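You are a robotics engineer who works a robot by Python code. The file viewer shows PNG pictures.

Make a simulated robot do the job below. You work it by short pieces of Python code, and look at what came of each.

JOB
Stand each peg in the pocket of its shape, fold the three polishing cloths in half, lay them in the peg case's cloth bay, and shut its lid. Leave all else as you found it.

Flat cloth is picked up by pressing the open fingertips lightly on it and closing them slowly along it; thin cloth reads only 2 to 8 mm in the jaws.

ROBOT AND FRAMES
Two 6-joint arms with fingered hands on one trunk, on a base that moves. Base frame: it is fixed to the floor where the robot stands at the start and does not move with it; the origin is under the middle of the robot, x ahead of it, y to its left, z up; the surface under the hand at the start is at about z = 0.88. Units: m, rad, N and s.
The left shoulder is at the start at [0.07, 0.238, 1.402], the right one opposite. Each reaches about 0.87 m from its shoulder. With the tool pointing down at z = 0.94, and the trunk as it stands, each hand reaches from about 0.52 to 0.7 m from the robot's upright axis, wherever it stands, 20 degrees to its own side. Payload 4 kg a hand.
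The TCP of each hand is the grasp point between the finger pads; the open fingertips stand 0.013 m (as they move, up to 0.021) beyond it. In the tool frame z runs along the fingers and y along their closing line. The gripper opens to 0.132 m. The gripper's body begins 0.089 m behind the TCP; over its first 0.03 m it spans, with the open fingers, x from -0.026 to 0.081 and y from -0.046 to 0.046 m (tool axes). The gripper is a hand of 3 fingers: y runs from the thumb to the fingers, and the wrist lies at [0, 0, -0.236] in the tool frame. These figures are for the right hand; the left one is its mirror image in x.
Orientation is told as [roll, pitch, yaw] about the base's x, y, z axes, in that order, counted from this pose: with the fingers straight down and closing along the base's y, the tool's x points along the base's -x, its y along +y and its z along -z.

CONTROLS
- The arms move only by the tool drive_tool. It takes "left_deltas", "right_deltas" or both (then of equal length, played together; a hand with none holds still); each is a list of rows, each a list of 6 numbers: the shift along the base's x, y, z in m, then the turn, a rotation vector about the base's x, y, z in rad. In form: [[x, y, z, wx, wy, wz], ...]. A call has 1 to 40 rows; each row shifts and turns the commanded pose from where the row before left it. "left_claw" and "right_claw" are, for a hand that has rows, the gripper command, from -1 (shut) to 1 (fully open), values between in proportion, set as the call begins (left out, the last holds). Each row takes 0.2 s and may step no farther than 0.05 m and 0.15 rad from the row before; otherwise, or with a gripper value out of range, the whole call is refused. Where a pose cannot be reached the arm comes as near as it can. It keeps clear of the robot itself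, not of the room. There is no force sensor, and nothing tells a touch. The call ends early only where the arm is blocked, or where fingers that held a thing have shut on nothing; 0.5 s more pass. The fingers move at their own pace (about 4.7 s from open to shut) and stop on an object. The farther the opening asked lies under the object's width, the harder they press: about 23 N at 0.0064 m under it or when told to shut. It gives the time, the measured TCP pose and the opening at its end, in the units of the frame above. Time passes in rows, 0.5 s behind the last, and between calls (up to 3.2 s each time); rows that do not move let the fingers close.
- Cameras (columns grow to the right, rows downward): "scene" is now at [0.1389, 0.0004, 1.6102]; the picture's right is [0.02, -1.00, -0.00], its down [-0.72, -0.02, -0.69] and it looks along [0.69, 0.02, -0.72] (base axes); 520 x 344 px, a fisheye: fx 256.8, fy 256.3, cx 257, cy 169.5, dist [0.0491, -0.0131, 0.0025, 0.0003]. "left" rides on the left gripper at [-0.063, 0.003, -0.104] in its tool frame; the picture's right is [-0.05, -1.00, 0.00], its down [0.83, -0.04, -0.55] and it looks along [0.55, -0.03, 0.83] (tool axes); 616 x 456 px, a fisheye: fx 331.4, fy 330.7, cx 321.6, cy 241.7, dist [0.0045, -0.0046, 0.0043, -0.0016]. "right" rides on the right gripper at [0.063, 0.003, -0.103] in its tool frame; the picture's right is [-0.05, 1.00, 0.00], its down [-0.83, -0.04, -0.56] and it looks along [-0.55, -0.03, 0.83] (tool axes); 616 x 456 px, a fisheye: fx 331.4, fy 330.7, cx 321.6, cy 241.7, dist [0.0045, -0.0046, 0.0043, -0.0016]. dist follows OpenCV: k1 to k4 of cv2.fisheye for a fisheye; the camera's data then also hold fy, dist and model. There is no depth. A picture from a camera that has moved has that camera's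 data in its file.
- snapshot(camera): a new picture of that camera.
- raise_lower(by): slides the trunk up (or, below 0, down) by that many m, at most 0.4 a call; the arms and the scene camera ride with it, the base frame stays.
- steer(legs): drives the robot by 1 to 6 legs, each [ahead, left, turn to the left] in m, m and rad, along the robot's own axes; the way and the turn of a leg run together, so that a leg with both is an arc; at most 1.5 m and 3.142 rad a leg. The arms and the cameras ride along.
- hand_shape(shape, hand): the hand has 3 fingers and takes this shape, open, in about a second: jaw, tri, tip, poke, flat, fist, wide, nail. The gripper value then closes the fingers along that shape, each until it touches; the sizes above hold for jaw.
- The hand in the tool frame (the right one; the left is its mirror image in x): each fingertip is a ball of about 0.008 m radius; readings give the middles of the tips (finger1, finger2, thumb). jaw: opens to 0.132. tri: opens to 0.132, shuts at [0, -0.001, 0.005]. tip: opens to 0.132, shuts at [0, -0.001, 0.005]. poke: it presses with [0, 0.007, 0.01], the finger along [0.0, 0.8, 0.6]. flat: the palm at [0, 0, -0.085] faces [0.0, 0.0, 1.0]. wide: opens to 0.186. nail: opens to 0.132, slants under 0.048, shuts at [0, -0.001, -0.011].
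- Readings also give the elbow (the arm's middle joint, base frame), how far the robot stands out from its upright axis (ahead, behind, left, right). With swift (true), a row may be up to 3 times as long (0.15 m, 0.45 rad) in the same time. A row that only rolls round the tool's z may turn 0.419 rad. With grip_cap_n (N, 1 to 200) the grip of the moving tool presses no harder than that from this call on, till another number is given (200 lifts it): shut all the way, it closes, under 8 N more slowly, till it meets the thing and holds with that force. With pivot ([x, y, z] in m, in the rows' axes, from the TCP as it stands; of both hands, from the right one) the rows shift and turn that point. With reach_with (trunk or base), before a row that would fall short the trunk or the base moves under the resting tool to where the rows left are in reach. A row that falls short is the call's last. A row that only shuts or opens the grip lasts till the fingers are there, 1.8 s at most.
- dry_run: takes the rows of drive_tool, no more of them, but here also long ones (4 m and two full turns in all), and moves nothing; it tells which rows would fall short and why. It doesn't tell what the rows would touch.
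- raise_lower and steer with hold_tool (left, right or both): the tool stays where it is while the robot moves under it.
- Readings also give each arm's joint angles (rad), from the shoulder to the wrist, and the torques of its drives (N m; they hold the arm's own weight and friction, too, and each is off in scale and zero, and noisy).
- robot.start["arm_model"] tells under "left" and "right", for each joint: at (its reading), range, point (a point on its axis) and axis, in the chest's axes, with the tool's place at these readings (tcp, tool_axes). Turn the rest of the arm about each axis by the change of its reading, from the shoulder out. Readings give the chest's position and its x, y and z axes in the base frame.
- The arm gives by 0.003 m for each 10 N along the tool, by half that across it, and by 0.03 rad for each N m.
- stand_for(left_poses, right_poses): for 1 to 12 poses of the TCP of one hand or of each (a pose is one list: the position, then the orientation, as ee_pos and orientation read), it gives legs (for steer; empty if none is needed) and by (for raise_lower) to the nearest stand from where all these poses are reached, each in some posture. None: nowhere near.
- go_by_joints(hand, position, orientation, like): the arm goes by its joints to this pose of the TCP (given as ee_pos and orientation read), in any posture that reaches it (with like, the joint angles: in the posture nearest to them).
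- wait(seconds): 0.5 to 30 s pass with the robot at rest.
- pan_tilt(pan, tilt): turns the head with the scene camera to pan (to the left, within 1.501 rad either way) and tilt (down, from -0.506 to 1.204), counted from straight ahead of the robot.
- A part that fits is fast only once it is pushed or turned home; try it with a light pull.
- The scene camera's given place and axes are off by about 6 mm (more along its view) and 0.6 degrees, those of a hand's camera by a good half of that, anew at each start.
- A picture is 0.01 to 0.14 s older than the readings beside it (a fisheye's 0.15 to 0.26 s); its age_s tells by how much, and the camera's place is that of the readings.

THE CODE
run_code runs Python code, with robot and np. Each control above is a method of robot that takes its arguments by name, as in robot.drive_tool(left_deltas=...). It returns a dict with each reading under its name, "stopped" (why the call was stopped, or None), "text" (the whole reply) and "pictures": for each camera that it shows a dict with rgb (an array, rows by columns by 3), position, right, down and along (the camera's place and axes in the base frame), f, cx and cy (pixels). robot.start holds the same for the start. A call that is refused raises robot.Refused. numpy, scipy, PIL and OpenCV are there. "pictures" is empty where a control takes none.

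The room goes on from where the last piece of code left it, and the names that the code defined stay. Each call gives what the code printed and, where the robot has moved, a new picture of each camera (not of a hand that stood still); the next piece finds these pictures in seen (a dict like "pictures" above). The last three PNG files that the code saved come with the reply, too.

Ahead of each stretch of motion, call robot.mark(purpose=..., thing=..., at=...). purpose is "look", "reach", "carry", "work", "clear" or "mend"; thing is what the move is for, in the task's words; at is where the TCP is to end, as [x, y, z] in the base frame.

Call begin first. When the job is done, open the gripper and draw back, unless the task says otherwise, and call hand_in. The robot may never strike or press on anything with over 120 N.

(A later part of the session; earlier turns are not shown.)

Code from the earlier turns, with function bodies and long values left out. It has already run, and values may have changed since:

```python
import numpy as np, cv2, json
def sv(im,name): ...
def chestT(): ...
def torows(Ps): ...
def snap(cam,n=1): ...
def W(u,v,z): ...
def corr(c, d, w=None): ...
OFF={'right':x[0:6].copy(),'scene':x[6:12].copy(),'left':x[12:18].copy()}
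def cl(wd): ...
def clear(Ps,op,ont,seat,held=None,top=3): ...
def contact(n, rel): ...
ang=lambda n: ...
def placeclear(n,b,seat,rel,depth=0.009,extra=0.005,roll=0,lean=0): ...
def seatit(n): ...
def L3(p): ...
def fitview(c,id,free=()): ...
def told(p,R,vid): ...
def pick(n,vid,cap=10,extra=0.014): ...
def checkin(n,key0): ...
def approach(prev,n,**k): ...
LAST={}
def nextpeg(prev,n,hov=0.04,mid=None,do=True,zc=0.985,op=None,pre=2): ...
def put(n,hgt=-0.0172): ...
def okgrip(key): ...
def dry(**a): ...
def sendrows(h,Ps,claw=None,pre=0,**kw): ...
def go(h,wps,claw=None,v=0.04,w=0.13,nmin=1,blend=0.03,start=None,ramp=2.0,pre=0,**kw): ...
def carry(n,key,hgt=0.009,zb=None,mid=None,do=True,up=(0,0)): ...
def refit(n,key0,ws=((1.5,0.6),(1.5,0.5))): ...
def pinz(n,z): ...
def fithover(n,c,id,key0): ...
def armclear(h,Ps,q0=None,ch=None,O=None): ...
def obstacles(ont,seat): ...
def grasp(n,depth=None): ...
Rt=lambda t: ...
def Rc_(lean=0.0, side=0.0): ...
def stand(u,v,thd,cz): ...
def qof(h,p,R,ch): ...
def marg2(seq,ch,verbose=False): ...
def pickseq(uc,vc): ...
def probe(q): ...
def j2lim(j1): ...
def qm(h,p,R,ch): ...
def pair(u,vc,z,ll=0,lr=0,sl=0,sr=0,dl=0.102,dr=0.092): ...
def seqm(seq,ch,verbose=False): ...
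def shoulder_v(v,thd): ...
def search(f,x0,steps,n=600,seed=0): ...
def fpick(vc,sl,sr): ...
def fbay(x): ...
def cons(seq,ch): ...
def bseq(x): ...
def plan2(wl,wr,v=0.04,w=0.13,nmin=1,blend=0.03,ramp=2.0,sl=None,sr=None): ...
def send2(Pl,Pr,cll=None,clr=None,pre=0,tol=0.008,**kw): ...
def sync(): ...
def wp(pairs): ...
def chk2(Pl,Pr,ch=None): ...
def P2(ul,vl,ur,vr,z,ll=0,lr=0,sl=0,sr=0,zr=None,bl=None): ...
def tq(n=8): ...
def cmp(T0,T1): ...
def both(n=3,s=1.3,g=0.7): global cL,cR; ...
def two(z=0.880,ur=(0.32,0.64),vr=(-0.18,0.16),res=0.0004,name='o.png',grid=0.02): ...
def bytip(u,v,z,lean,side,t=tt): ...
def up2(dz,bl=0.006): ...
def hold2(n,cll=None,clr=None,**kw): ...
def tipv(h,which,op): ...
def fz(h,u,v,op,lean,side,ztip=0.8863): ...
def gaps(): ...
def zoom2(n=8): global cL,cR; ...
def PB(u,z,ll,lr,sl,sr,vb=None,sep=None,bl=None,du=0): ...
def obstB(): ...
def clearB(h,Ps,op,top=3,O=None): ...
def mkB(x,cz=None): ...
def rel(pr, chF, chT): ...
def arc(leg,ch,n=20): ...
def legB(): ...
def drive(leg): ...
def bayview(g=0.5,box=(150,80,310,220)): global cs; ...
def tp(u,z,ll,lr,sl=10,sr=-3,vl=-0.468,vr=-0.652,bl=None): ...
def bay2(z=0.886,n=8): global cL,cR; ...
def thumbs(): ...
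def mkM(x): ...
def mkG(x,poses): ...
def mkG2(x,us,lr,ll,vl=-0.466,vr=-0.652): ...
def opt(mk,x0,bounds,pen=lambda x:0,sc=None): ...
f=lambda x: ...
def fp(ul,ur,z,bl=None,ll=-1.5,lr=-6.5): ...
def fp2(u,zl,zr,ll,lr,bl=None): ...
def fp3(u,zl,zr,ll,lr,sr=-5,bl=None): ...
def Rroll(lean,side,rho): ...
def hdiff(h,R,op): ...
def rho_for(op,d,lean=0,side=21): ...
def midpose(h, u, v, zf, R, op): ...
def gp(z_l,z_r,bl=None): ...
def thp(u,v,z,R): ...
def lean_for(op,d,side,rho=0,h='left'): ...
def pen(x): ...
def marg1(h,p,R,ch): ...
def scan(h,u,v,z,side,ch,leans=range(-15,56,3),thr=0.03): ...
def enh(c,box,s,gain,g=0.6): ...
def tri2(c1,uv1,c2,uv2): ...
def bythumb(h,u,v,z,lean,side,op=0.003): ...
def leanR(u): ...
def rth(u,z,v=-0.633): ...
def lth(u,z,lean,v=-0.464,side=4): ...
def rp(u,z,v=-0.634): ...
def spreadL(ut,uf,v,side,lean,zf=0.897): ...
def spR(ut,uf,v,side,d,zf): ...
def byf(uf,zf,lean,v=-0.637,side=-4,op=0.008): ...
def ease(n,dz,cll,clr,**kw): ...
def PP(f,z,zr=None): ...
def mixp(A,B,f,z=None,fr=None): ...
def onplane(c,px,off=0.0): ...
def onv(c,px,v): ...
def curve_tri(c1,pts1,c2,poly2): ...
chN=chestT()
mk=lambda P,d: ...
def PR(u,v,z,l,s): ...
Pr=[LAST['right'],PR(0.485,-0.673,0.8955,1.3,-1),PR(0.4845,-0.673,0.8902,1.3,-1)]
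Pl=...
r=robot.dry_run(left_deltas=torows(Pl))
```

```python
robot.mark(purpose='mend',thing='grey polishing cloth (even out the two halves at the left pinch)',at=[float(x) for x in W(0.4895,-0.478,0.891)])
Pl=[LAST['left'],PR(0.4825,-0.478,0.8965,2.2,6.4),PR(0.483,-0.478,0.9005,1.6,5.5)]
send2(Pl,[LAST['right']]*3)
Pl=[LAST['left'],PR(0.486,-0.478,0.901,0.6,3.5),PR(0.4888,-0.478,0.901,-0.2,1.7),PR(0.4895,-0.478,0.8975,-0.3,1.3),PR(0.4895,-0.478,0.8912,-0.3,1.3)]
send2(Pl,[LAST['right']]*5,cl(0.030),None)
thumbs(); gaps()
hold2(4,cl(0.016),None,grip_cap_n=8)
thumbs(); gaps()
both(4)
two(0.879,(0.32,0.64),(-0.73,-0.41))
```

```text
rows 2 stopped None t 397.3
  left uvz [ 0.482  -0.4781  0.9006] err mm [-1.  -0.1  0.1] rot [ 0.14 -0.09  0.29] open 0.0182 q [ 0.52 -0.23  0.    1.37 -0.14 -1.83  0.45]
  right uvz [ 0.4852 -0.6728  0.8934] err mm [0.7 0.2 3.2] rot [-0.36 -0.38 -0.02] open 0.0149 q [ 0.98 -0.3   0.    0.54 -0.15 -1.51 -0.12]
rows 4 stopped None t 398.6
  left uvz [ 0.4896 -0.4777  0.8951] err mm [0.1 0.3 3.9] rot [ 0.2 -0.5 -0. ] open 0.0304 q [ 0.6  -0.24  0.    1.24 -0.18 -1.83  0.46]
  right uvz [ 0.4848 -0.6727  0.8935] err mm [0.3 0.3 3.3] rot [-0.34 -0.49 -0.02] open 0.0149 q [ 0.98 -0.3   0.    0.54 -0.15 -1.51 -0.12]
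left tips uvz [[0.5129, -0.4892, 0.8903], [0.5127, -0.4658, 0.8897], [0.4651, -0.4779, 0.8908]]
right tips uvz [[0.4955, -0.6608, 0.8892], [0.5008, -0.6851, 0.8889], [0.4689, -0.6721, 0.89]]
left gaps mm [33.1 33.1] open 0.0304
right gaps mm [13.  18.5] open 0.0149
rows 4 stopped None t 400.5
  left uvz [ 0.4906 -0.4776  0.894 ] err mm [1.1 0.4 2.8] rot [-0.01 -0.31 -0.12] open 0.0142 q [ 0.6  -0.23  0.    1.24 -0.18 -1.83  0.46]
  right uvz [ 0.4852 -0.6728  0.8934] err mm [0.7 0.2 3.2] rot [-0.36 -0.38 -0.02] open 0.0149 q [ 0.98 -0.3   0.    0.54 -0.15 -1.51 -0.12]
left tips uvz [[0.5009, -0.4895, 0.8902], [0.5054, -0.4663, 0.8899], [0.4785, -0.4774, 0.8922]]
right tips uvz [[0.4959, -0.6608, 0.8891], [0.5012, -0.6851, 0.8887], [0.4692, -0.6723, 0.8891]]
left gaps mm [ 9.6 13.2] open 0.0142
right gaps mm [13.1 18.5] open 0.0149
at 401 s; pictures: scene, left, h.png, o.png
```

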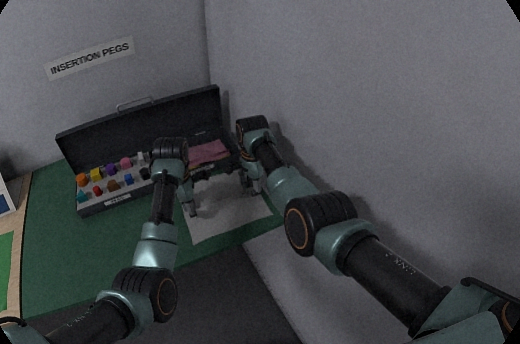

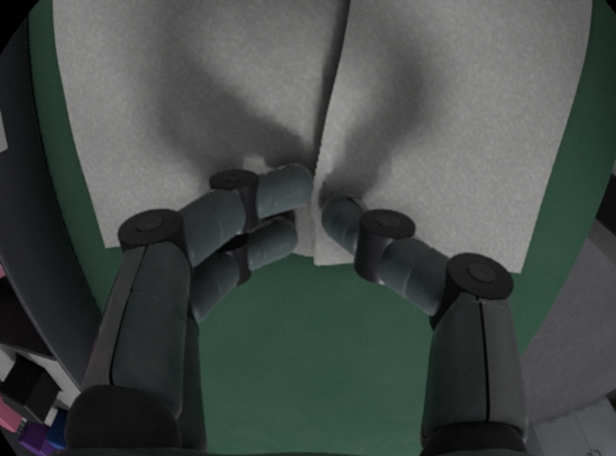

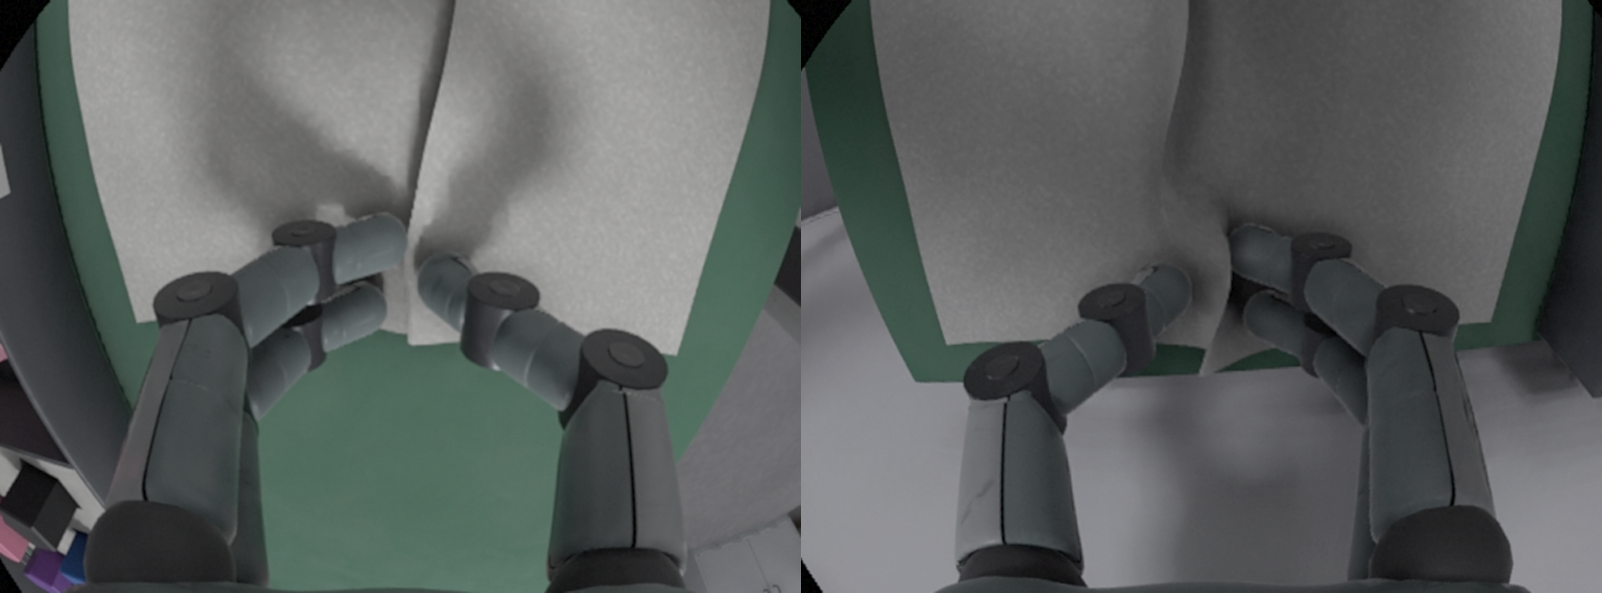

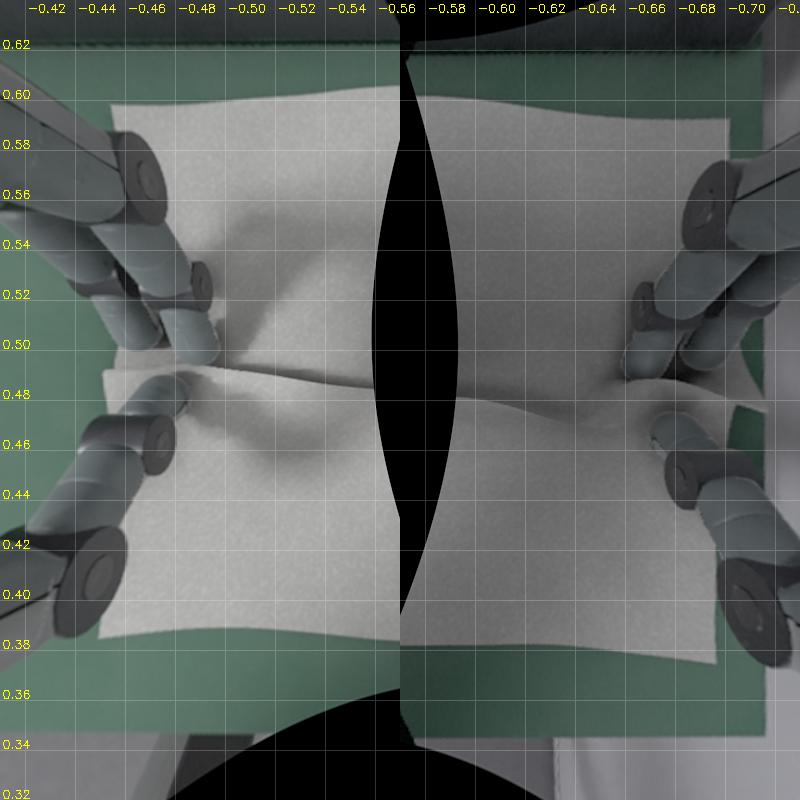

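```python
cL=snap('left',16); cR=snap('right',16); cs=snap('scene',16)
a=enh(cL,(240,60,420,300),3.6,1.3); b=enh(cR,(230,60,410,300),3.6,2.6)
sv(np.hstack([a,b]),'z.png')
sv(enh(cs,(170,150,290,255),9,1.8),'s.png')
cLc=corr(cL,OFF['left'])
for v in (-0.454,-0.456,-0.458): print(v,'crest end',onv(cLc,(314,265),v),'far layer edge',onv(cLc,(313,256),v))
```

```text
-0.454 crest end [ 0.492  -0.454   0.8833] far layer edge [ 0.4926 -0.454   0.8765]
-0.456 crest end [ 0.492 -0.456  0.886] far layer edge [ 0.4926 -0.456   0.8794]
-0.458 crest end [ 0.4921 -0.458   0.8887] far layer edge [ 0.4926 -0.458   0.8823]
at 401 s; pictures: z.png, s.png
```

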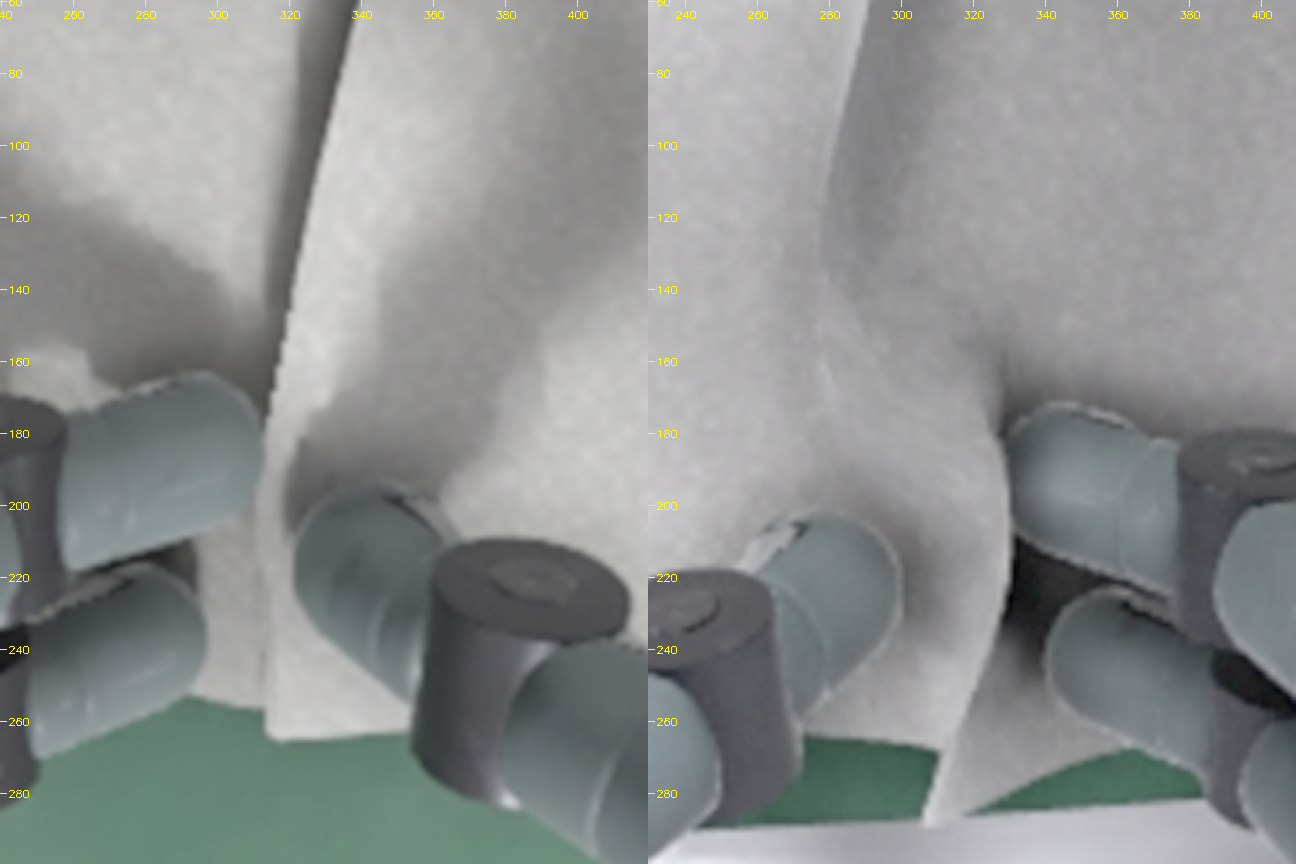

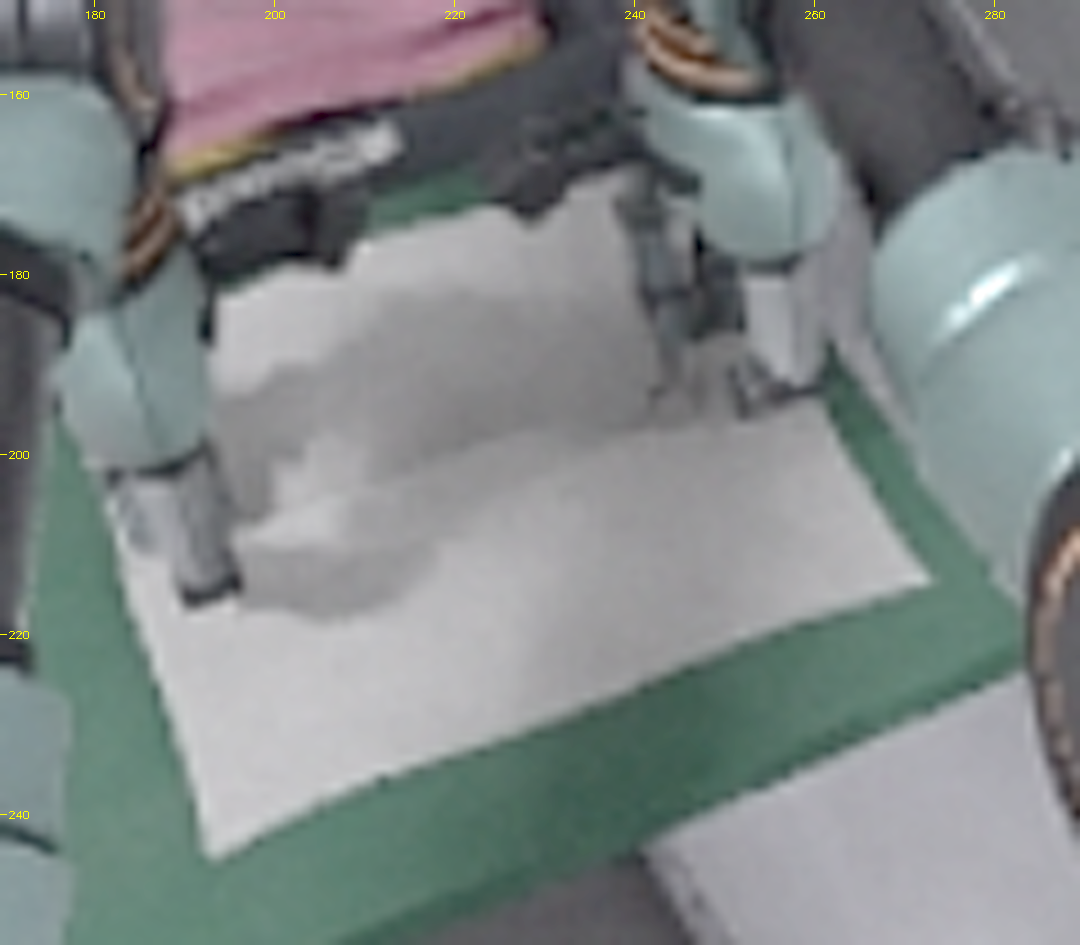

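```python
robot.mark(purpose='mend',thing='grey polishing cloth (draw out the flattened pleat)',at=[float(x) for x in W(0.486,-0.478,0.8912)])
Pl=[LAST['left']]+[PR(0.4895-0.004*i/6,-0.478,0.8914,-0.3+0.6*i/6,1.3) for i in range(1,7)]
send2(Pl,[LAST['right']]*7,cl(0.042),None,grip_cap_n=8)
thumbs(); gaps()
both(4)
two(0.879,(0.32,0.64),(-0.73,-0.41))
```

```text
rows 6 stopped None t 402.2
  left uvz [ 0.4862 -0.4774  0.894 ] err mm [0.7 0.6 2.6] rot [-0.05 -0.41 -0.  ] open 0.038 q [ 0.57 -0.24  0.    1.27 -0.2  -1.83  0.45]
  right uvz [ 0.4853 -0.6728  0.8934] err mm [0.8 0.2 3.2] rot [-0.36 -0.38 -0.02] open 0.0149 q [ 0.98 -0.3   0.    0.54 -0.15 -1.51 -0.12]
left tips uvz [[0.5108, -0.4897, 0.8905], [0.513, -0.4661, 0.8903], [0.4646, -0.477, 0.8916]]
right tips uvz [[0.496, -0.6609, 0.8891], [0.5013, -0.6852, 0.8887], [0.4693, -0.6724, 0.8891]]
left gaps mm [31.9 33.5] open 0.038
right gaps mm [13.1 18.5] open 0.0149
at 402 s; pictures: scene, left, h.png, o.png
```

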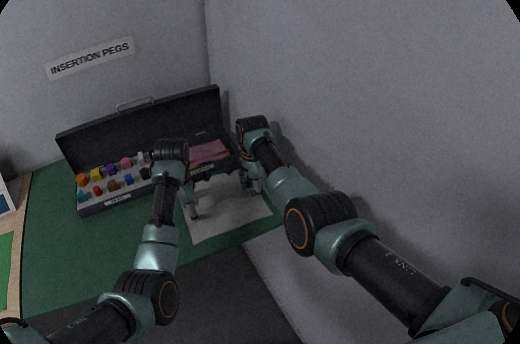

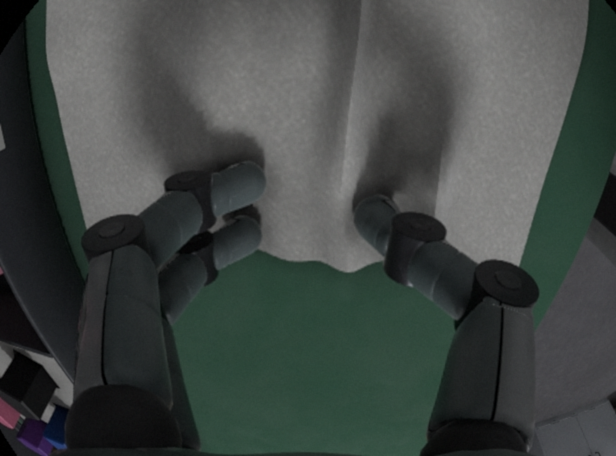

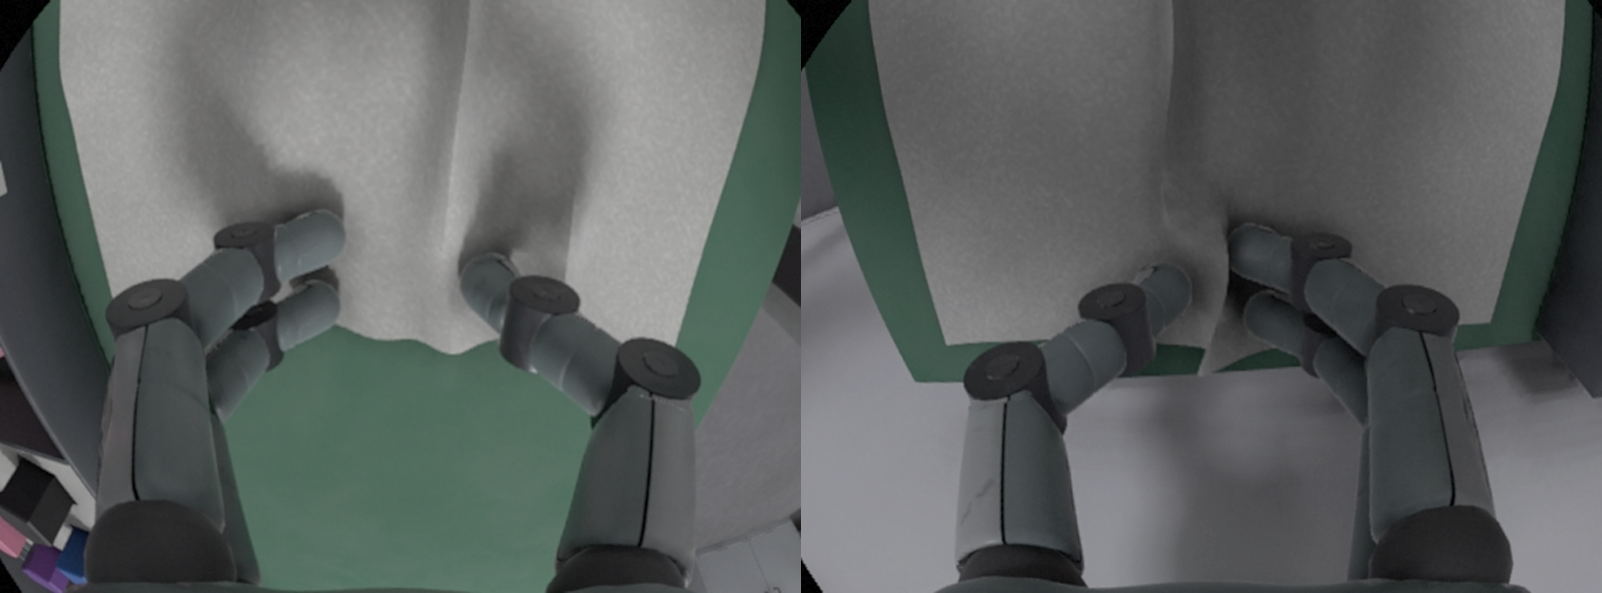

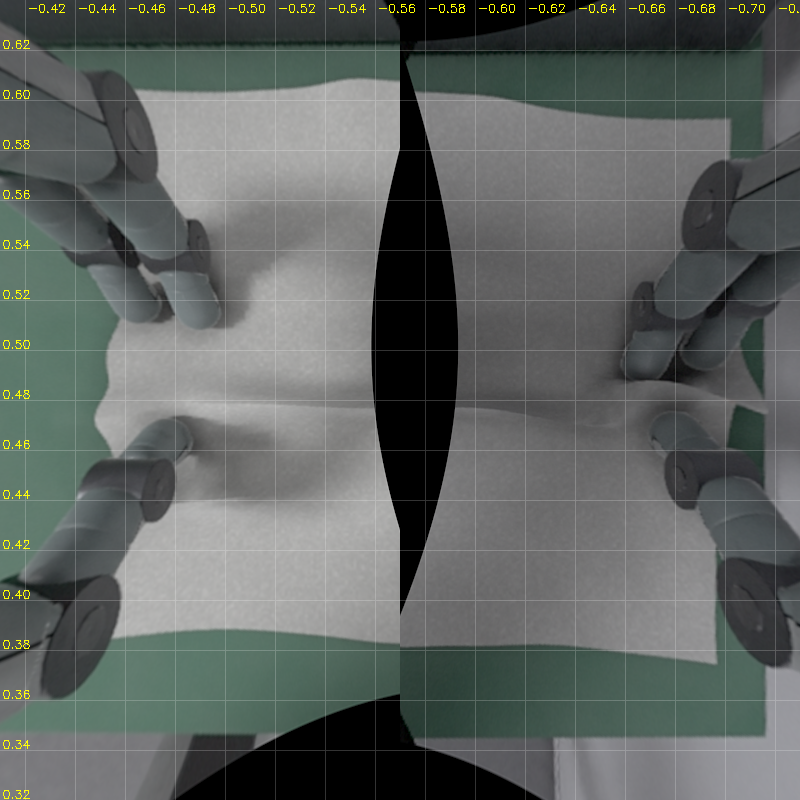

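```python
robot.mark(purpose='mend',thing='grey polishing cloth (set the left tips clear of the ridge)',at=[float(x) for x in W(0.4850,-0.478,0.8912)])
Pl=[LAST['left'],PR(0.4855,-0.478,0.897,0.3,1.3),PR(0.4853,-0.478,0.902,0.3,1.3)]
send2(Pl,[LAST['right']]*3)
Pl=[LAST['left'],PR(0.485,-0.478,0.902,0.3,1.3),PR(0.485,-0.478,0.8975,0.3,1.3),PR(0.485,-0.478,0.8912,0.3,1.3)]
send2(Pl,[LAST['right']]*4,cl(0.046),None)
thumbs(); gaps()
both(4)
two(0.879,(0.32,0.64),(-0.73,-0.41))
```

```text
rows 2 stopped None t 403.1
  left uvz [ 0.4844 -0.477   0.9025] err mm [-0.9  1.   0.5] rot [-0.08 -0.   -0.01] open 0.0426 q [ 0.58 -0.25  0.    1.29 -0.2  -1.86  0.45]
  right uvz [ 0.4853 -0.6727  0.8934] err mm [0.8 0.3 3.2] rot [-0.36 -0.38 -0.02] open 0.0149 q [ 0.98 -0.3   0.    0.54 -0.15 -1.51 -0.12]
rows 3 stopped None t 404.1
  left uvz [ 0.4847 -0.4775  0.8945] err mm [-0.3  0.5  3.3] rot [-0.03 -0.23 -0.01] open 0.0469 q [ 0.57 -0.24  0.    1.28 -0.19 -1.83  0.45]
  right uvz [ 0.485  -0.6728  0.8935] err mm [0.5 0.2 3.3] rot [-0.34 -0.49 -0.02] open 0.0149 q [ 0.98 -0.3   0.    0.54 -0.15 -1.51 -0.12]
left tips uvz [[0.5161, -0.4898, 0.8902], [0.5147, -0.4661, 0.8897], [0.4532, -0.4772, 0.8898]]
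right tips uvz [[0.4957, -0.6608, 0.8892], [0.501, -0.6851, 0.8889], [0.4697, -0.6727, 0.8899]]
left gaps mm [48.1 46.5] open 0.0469
right gaps mm [12.6 17.7] open 0.0149
at 404 s; pictures: scene, left, h.png, o.png
```

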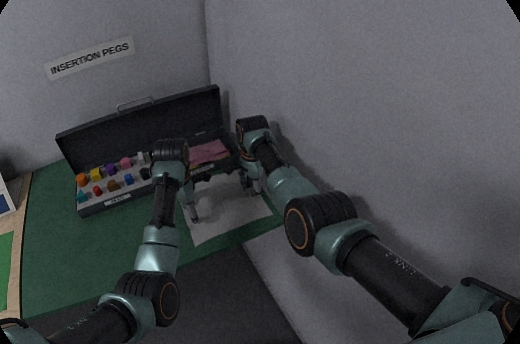

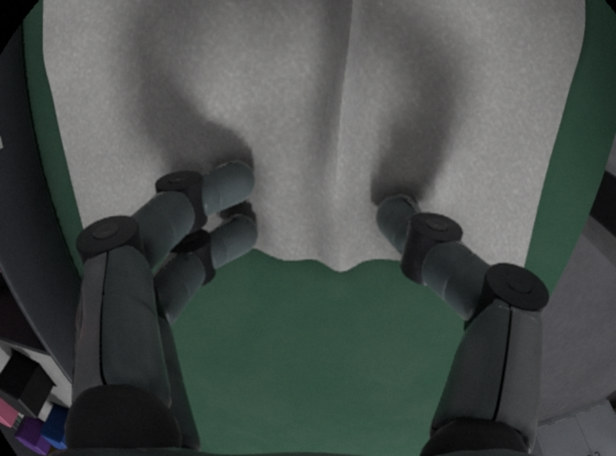

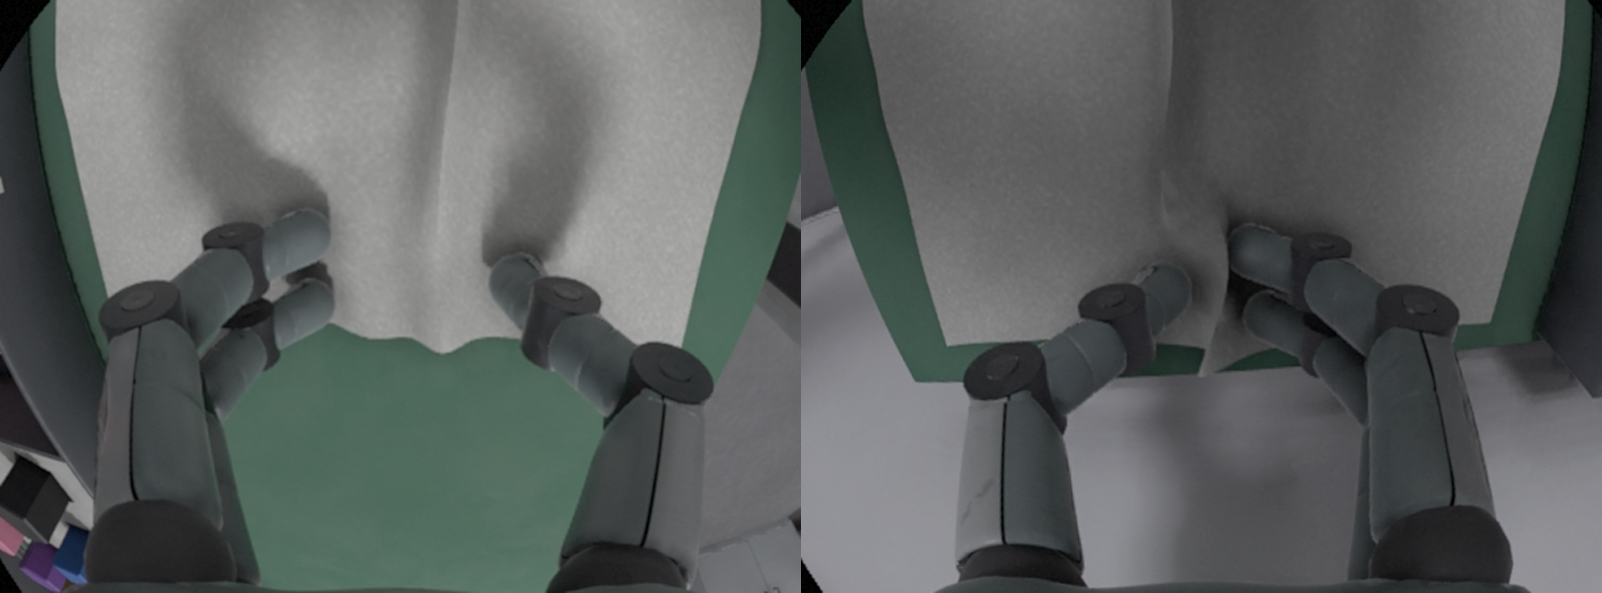

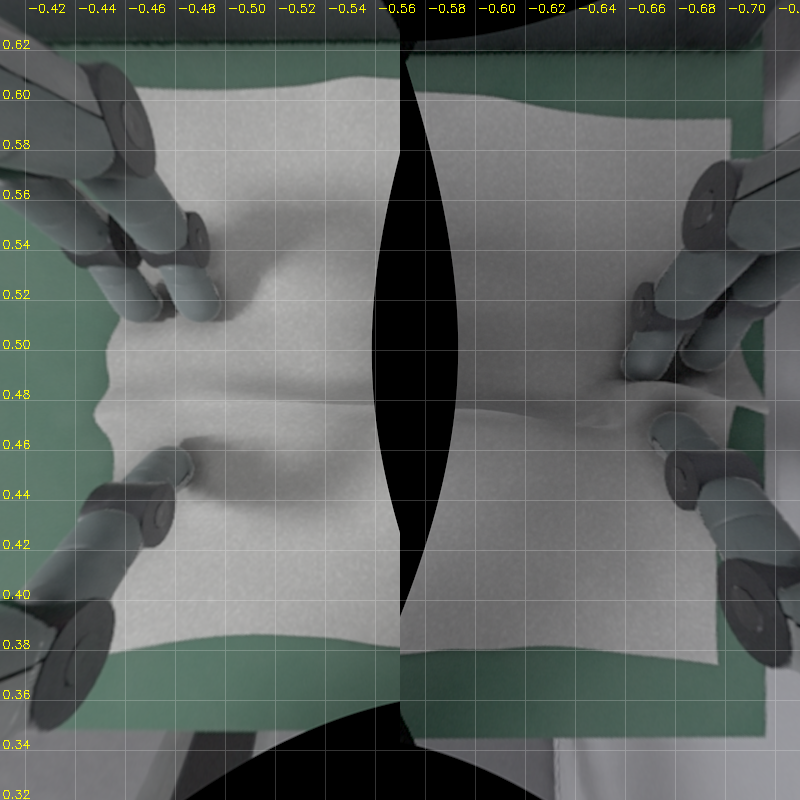

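```python
robot.mark(purpose='work',thing='grey polishing cloth (pinch its midline)',at=[float(x) for x in LAST['left'][0]])
hold2(6,cl(0.020),None,grip_cap_n=8)
thumbs(); gaps()
both(4)
two(0.879,(0.32,0.64),(-0.73,-0.41))
```

```text
rows 6 stopped None t 406.2
  left uvz [ 0.4861 -0.4773  0.8945] err mm [1.1 0.7 3.3] rot [ 0.03 -0.51  0.  ] open 0.0185 q [ 0.57 -0.24  0.    1.28 -0.2  -1.83  0.45]
  right uvz [ 0.4852 -0.6728  0.8934] err mm [0.7 0.2 3.2] rot [-0.36 -0.38 -0.02] open 0.0149 q [ 0.98 -0.3   0.    0.54 -0.15 -1.51 -0.12]
left tips uvz [[0.5006, -0.4887, 0.891], [0.5059, -0.4652, 0.8902], [0.4701, -0.4774, 0.8916]]
right tips uvz [[0.4959, -0.6608, 0.8891], [0.5012, -0.6851, 0.8887], [0.4699, -0.6728, 0.8899]]
left gaps mm [16.6 21.9] open 0.0185
right gaps mm [12.6 17.7] open 0.0149
at 406 s; pictures: scene, left, h.png, o.png
```

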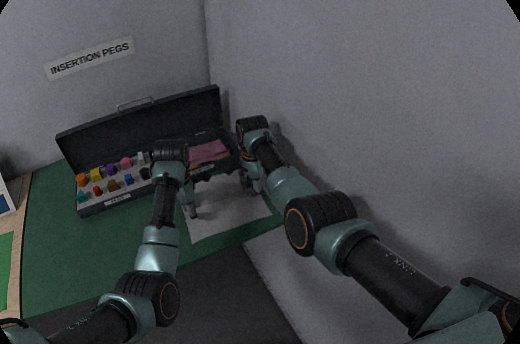

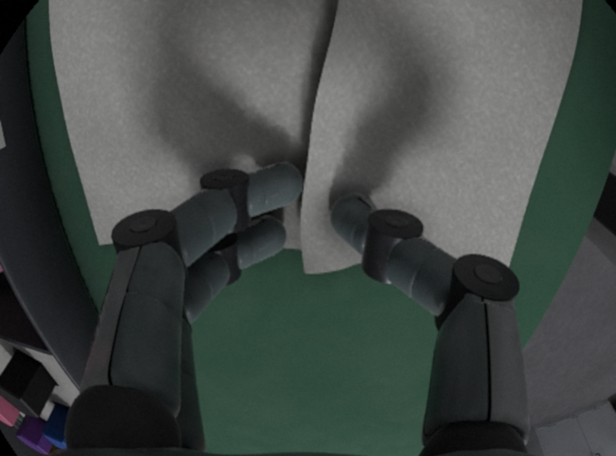

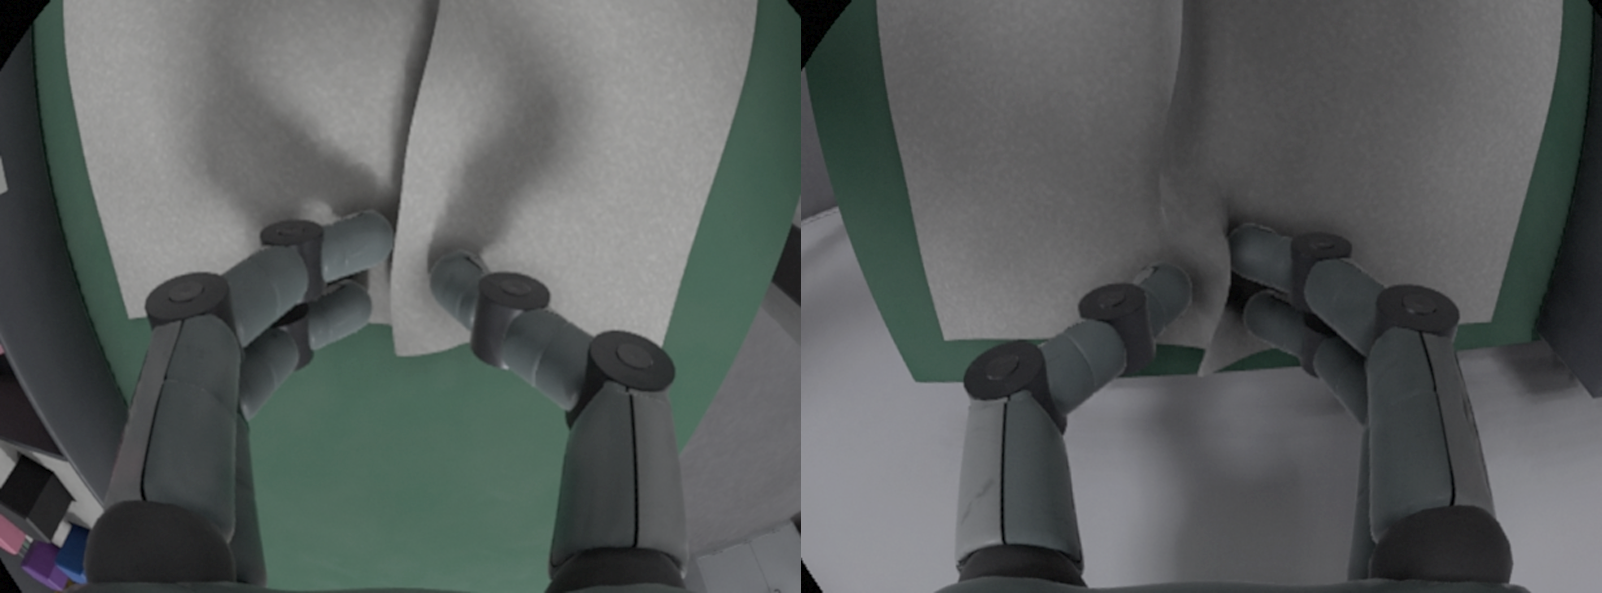

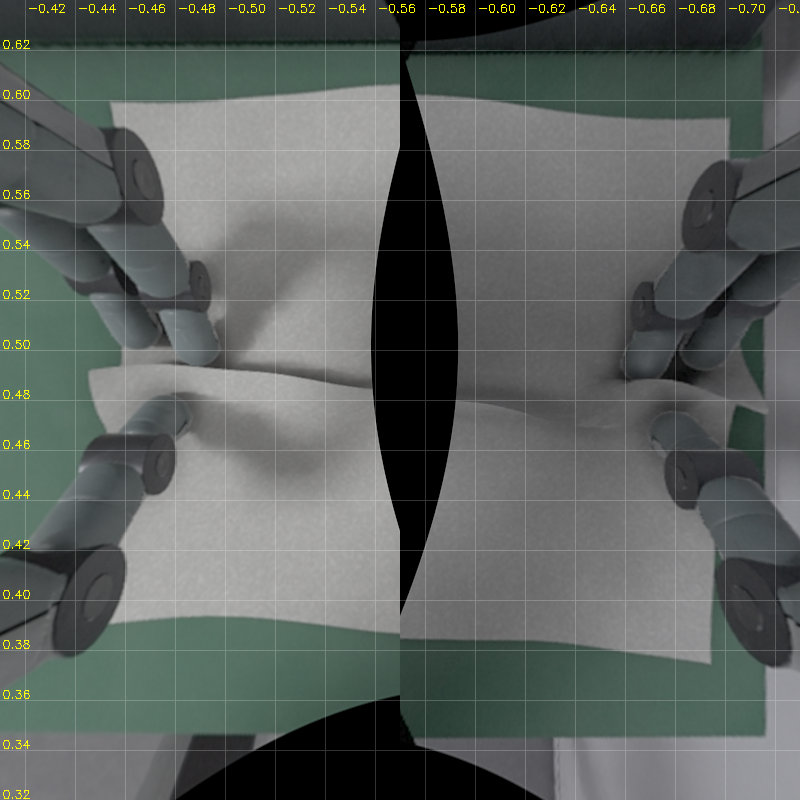

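```python
n=7
def lin(a,b,f): return a+(b-a)*f
fs=[0,0.35,0.7,0.9,1,1,1,1]
Pl=[LAST['left']]+[PR(0.485,-0.478,0.8912+0.0005*i/n,lin(0.3,-1.3,fs[i]),1.3) for i in range(1,n+1)]
Pr=[LAST['right']]+[PR(lin(0.4845,0.4805,fs[i]),-0.673,0.8902+0.0005*i/n,lin(1.3,0.3,fs[i]),-1) for i in range(1,n+1)]
send2(Pl,Pr,-1,-1,grip_cap_n=7.5)
thumbs(); gaps()
ease(3,0.001,-1,-1,grip_cap_n=10)
thumbs(); gaps()
both(4)
two(0.879,(0.32,0.64),(-0.73,-0.41))
cL=snap('left',10); cR=snap('right',10)
a=enh(cL,(240,60,420,300),3.6,1.3); b=enh(cR,(230,60,410,300),3.6,2.6)
sv(np.hstack([a,b]),'z.png')
```

```text
rows 7 stopped None t 408.1
  left uvz [ 0.486  -0.4777  0.8946] err mm [1.  0.3 2.9] rot [ 0.14 -0.77  0.01] open 0.0089 q [ 0.59 -0.24  0.    1.25 -0.18 -1.84  0.46]
  right uvz [ 0.4825 -0.6723  0.8933] err mm [2.  0.7 2.6] rot [-0.12 -0.42  0.1 ] open 0.0073 q [ 0.98 -0.3   0.    0.54 -0.15 -1.52 -0.12]
left tips uvz [[0.4928, -0.4901, 0.8917], [0.4991, -0.4656, 0.8904], [0.4777, -0.4783, 0.8928]]
right tips uvz [[0.4901, -0.6607, 0.8893], [0.494, -0.6837, 0.8894], [0.4735, -0.6726, 0.8918]]
left gaps mm [3.1 9. ] open 0.0089
right gaps mm [4.5 7.4] open 0.0073
rows 3 stopped None t 409.2
  left uvz [ 0.4849 -0.4775  0.894 ] err mm [-0.1  0.5  1.3] rot [ 0.   -0.39 -0.  ] open 0.0073 q [ 0.59 -0.24  0.    1.25 -0.18 -1.85  0.46]
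  right uvz [ 0.4817 -0.6722  0.8934] err mm [1.2 0.8 1.7] rot [-0.02 -0.34  0.1 ] open 0.0059 q [ 0.98 -0.3   0.    0.54 -0.15 -1.53 -0.12]
left tips uvz [[0.4921, -0.4891, 0.8906], [0.4943, -0.4658, 0.889], [0.4774, -0.4783, 0.8923]]
right tips uvz [[0.4892, -0.6606, 0.8894], [0.4922, -0.6838, 0.8893], [0.4727, -0.6725, 0.8919]]
left gaps mm [2.3 5.3] open 0.0073
right gaps mm [4.5 6.7] open 0.0059
at 409 s; pictures: scene, right, left, h.png, o.png, z.png
```

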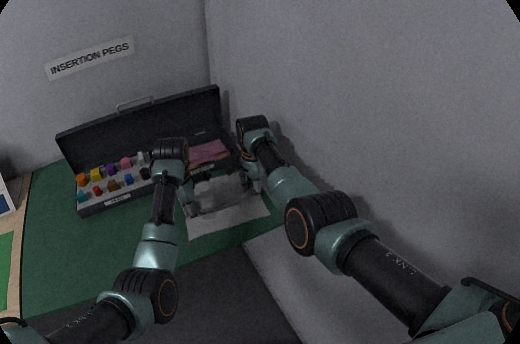

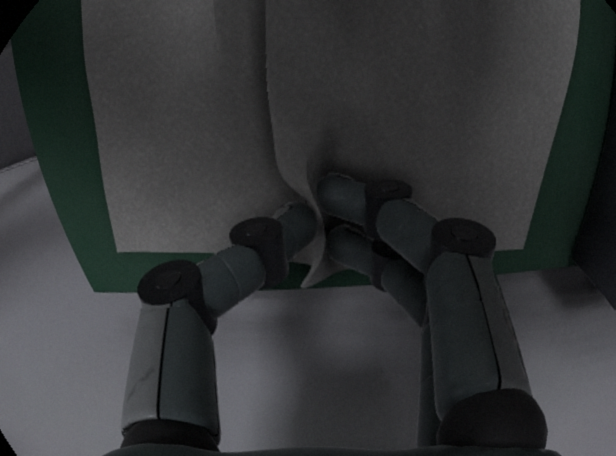

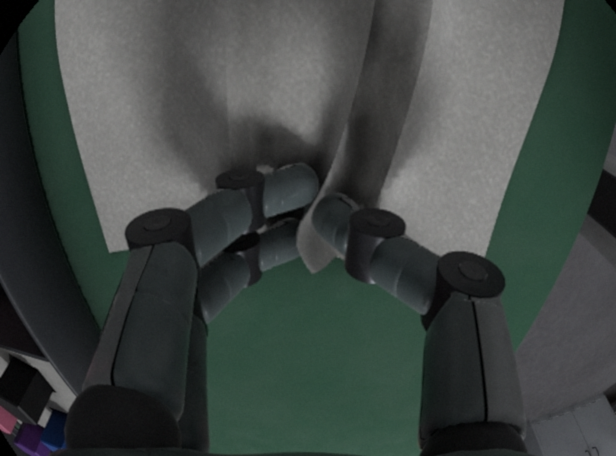

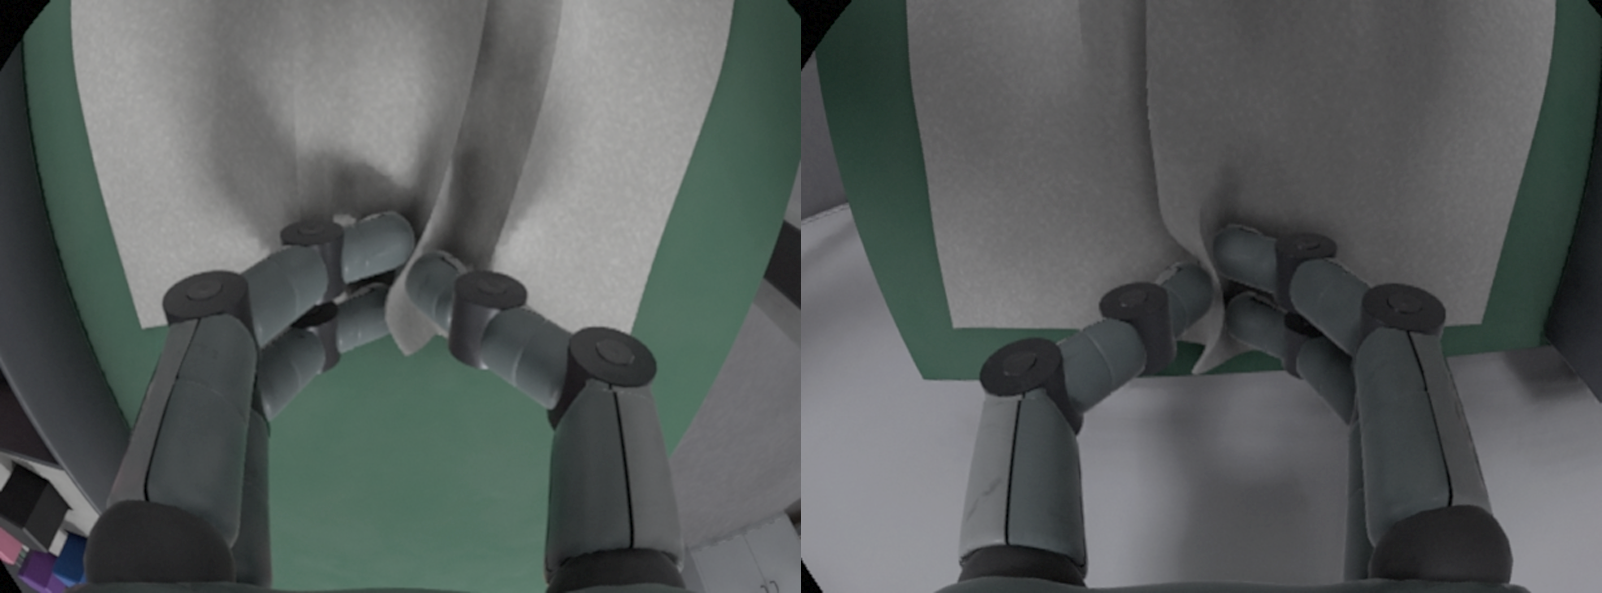

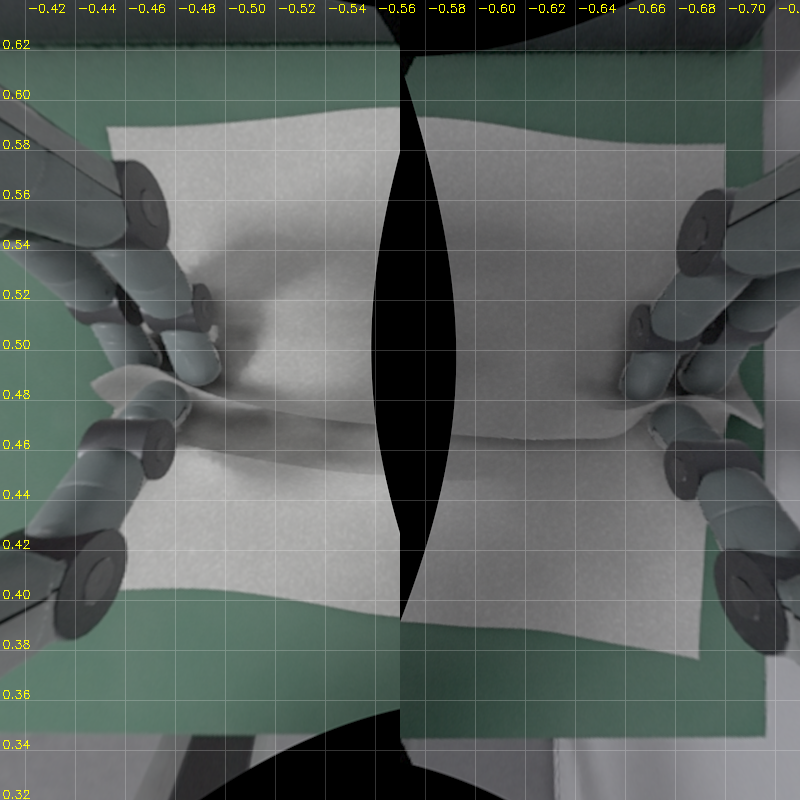

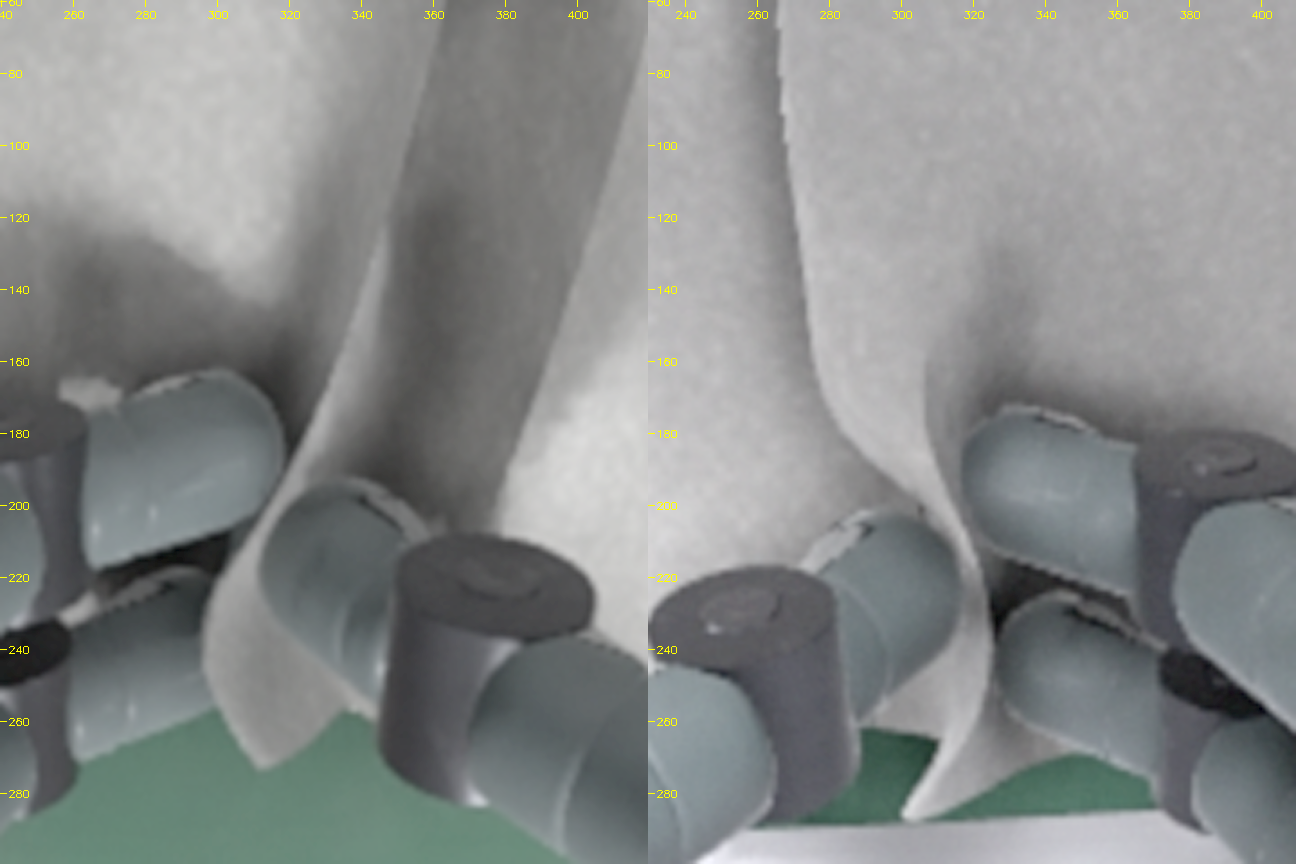

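```python
chN=chestT()
SEP=0.195; VB=-0.558
for (u,z) in [(0.487,0.92),(0.495,0.95),(0.51,0.98),(0.53,1.01),(0.55,1.04),(0.57,1.065),(0.59,1.065)]:
    print(u,z,'L',[scan('left',u,-0.477,z,s,chN,leans=range(-12,40,2),thr=0.01) for s in (3,8)],'R',scan('right',u,-0.672,z,-1.5,chN,leans=range(-12,40,2),thr=0.01))
for SB2 in [(0.032,-0.378,-20.3)]:
    chB2=stand(*SB2,1.3173)
    for (u,z) in [(0.75,1.045),(0.757,1.01),(0.735,0.985),(0.70,0.955),(0.67,0.93)]:
        print(SB2,u,z,'L',scan('left',u,VB+SEP/2,z,8,chB2),'R',scan('right',u,VB-SEP/2,z,-3,chB2))
```

```text
0.487 0.92 L [(-2, 0.044, (-12, 0)), (-2, 0.057, (-12, 4))] R (2, 0.038, (2, 6))
0.495 0.95 L [(0, 0.026, (-4, 2)), (2, 0.042, (-6, 6))] R (4, 0.039, (2, 8))
0.51 0.98 L [(6, 0.022, (2, 6)), (6, 0.037, (0, 10))] R (6, 0.045, (4, 10))
0.53 1.01 L [(10, 0.033, (6, 12)), (12, 0.047, (4, 14))] R (10, 0.048, (8, 16))
0.55 1.04 L [(14, 0.039, (8, 18)), (16, 0.055, (8, 20))] R (14, 0.054, (12, 22))
0.57 1.065 L [(18, 0.054, (-10, 22)), (20, 0.069, (-12, 26))] R (20, 0.05, (16, 26))
0.59 1.065 L [(20, 0.085, (-6, 28)), (22, 0.101, (-8, 30))] R (24, 0.056, (22, 32))
(0.032, -0.378, -20.3) 0.75 1.045 L (21, 0.152, (3, 36)) R (33, 0.055, (30, 36))
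(0.032, -0.378, -20.3) 0.757 1.01 L (18, 0.186, (3, 36)) R (36, 0.053, (36, 39))
(0.032, -0.378, -20.3) 0.735 0.985 L (15, 0.173, (0, 30)) R (30, 0.055, (30, 33))
(0.032, -0.378, -20.3) 0.7 0.955 L (9, 0.142, (-6, 21)) R (21, 0.05, (21, 24))
(0.032, -0.378, -20.3) 0.67 0.93 L (3, 0.117, (-12, 12)) R (15, 0.051, (15, 18))
at 409 s; pictures: none, as the robot has not moved
```

```python
def PG(u,z,ll,sl,lr,sr=-1.5,du=0.0): return P2(u+du,-0.478,u-du,-0.673,z,ll,lr,sl,sr)
seq=[PG(0.4835,0.905,-1.0,2,1.2,-1,0.002),PG(0.487,0.925,-0.5,3.5,3,-1.2,0.0015),PG(0.497,0.952,2,6,5,du=0.001),PG(0.512,0.982,6,8,7.5),PG(0.532,1.012,11,8,12),PG(0.552,1.042,15,8,16.5),PG(0.570,1.068,19,8,21,-2)]
Pl,Pr=plan2(*wp(seq),v=0.016,w=0.08,ramp=3.0,blend=0.008)
print(len(Pl)); chk2(Pl,Pr); print(clearB('right',Pr,0.006))
robot.mark(purpose='carry',thing='grey polishing cloth (hanging folded in half)',at=[float(x) for x in Pr[-1][0]])
send2(Pl,Pr,grip_cap_n=7)
thumbs(); gaps()
both(4)
cs=snap('scene',8); sv(enh(cs,(150,100,310,240),7,1.5),'s.png')
```

```text
16
left rows 15 ok True margin 0.07 j7 0.42..0.47 maxstep 0.04 end [ 0.78 -0.21  0.    1.46 -0.2  -1.88  0.42]
   j2 margin 0.024  j6 min -1.93  j4 min 1.21
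right rows 15 ok True margin 0.09 j7 -0.14..-0.12 maxstep 0.09 end [ 1.11 -0.31  0.    0.78 -0.06 -1.56 -0.12]
   j2 margin 0.035  j6 min -1.65  j4 min 0.46
[('room', 11.3), ('front', 87.6), ('rwall', 88.5)]
rows 15 stopped None t 412.7
  left uvz [ 0.5692 -0.4778  1.0682] err mm [-0.8  0.2  0.2] rot [ 0.04 -0.3  -0.14] open 0.004 q [ 0.76 -0.22  0.    1.5  -0.21 -1.9   0.41]
  right uvz [ 0.569  -0.6728  1.068 ] err mm [-1.   0.2  0. ] rot [0.08 0.22 0.11] open 0.0043 q [ 1.1  -0.32  0.    0.83 -0.07 -1.58 -0.12]
left tips uvz [[0.5772, -0.4893, 1.0688], [0.5793, -0.4665, 1.0647], [0.5628, -0.4791, 1.0642]]
right tips uvz [[0.5772, -0.6602, 1.0662], [0.5795, -0.6859, 1.0655], [0.5613, -0.6729, 1.0623]]
left gaps mm [2.3 4.8] open 0.004
right gaps mm [4.8 6.7] open 0.0043
at 414 s; pictures: scene, right, left, h.png, s.png
```

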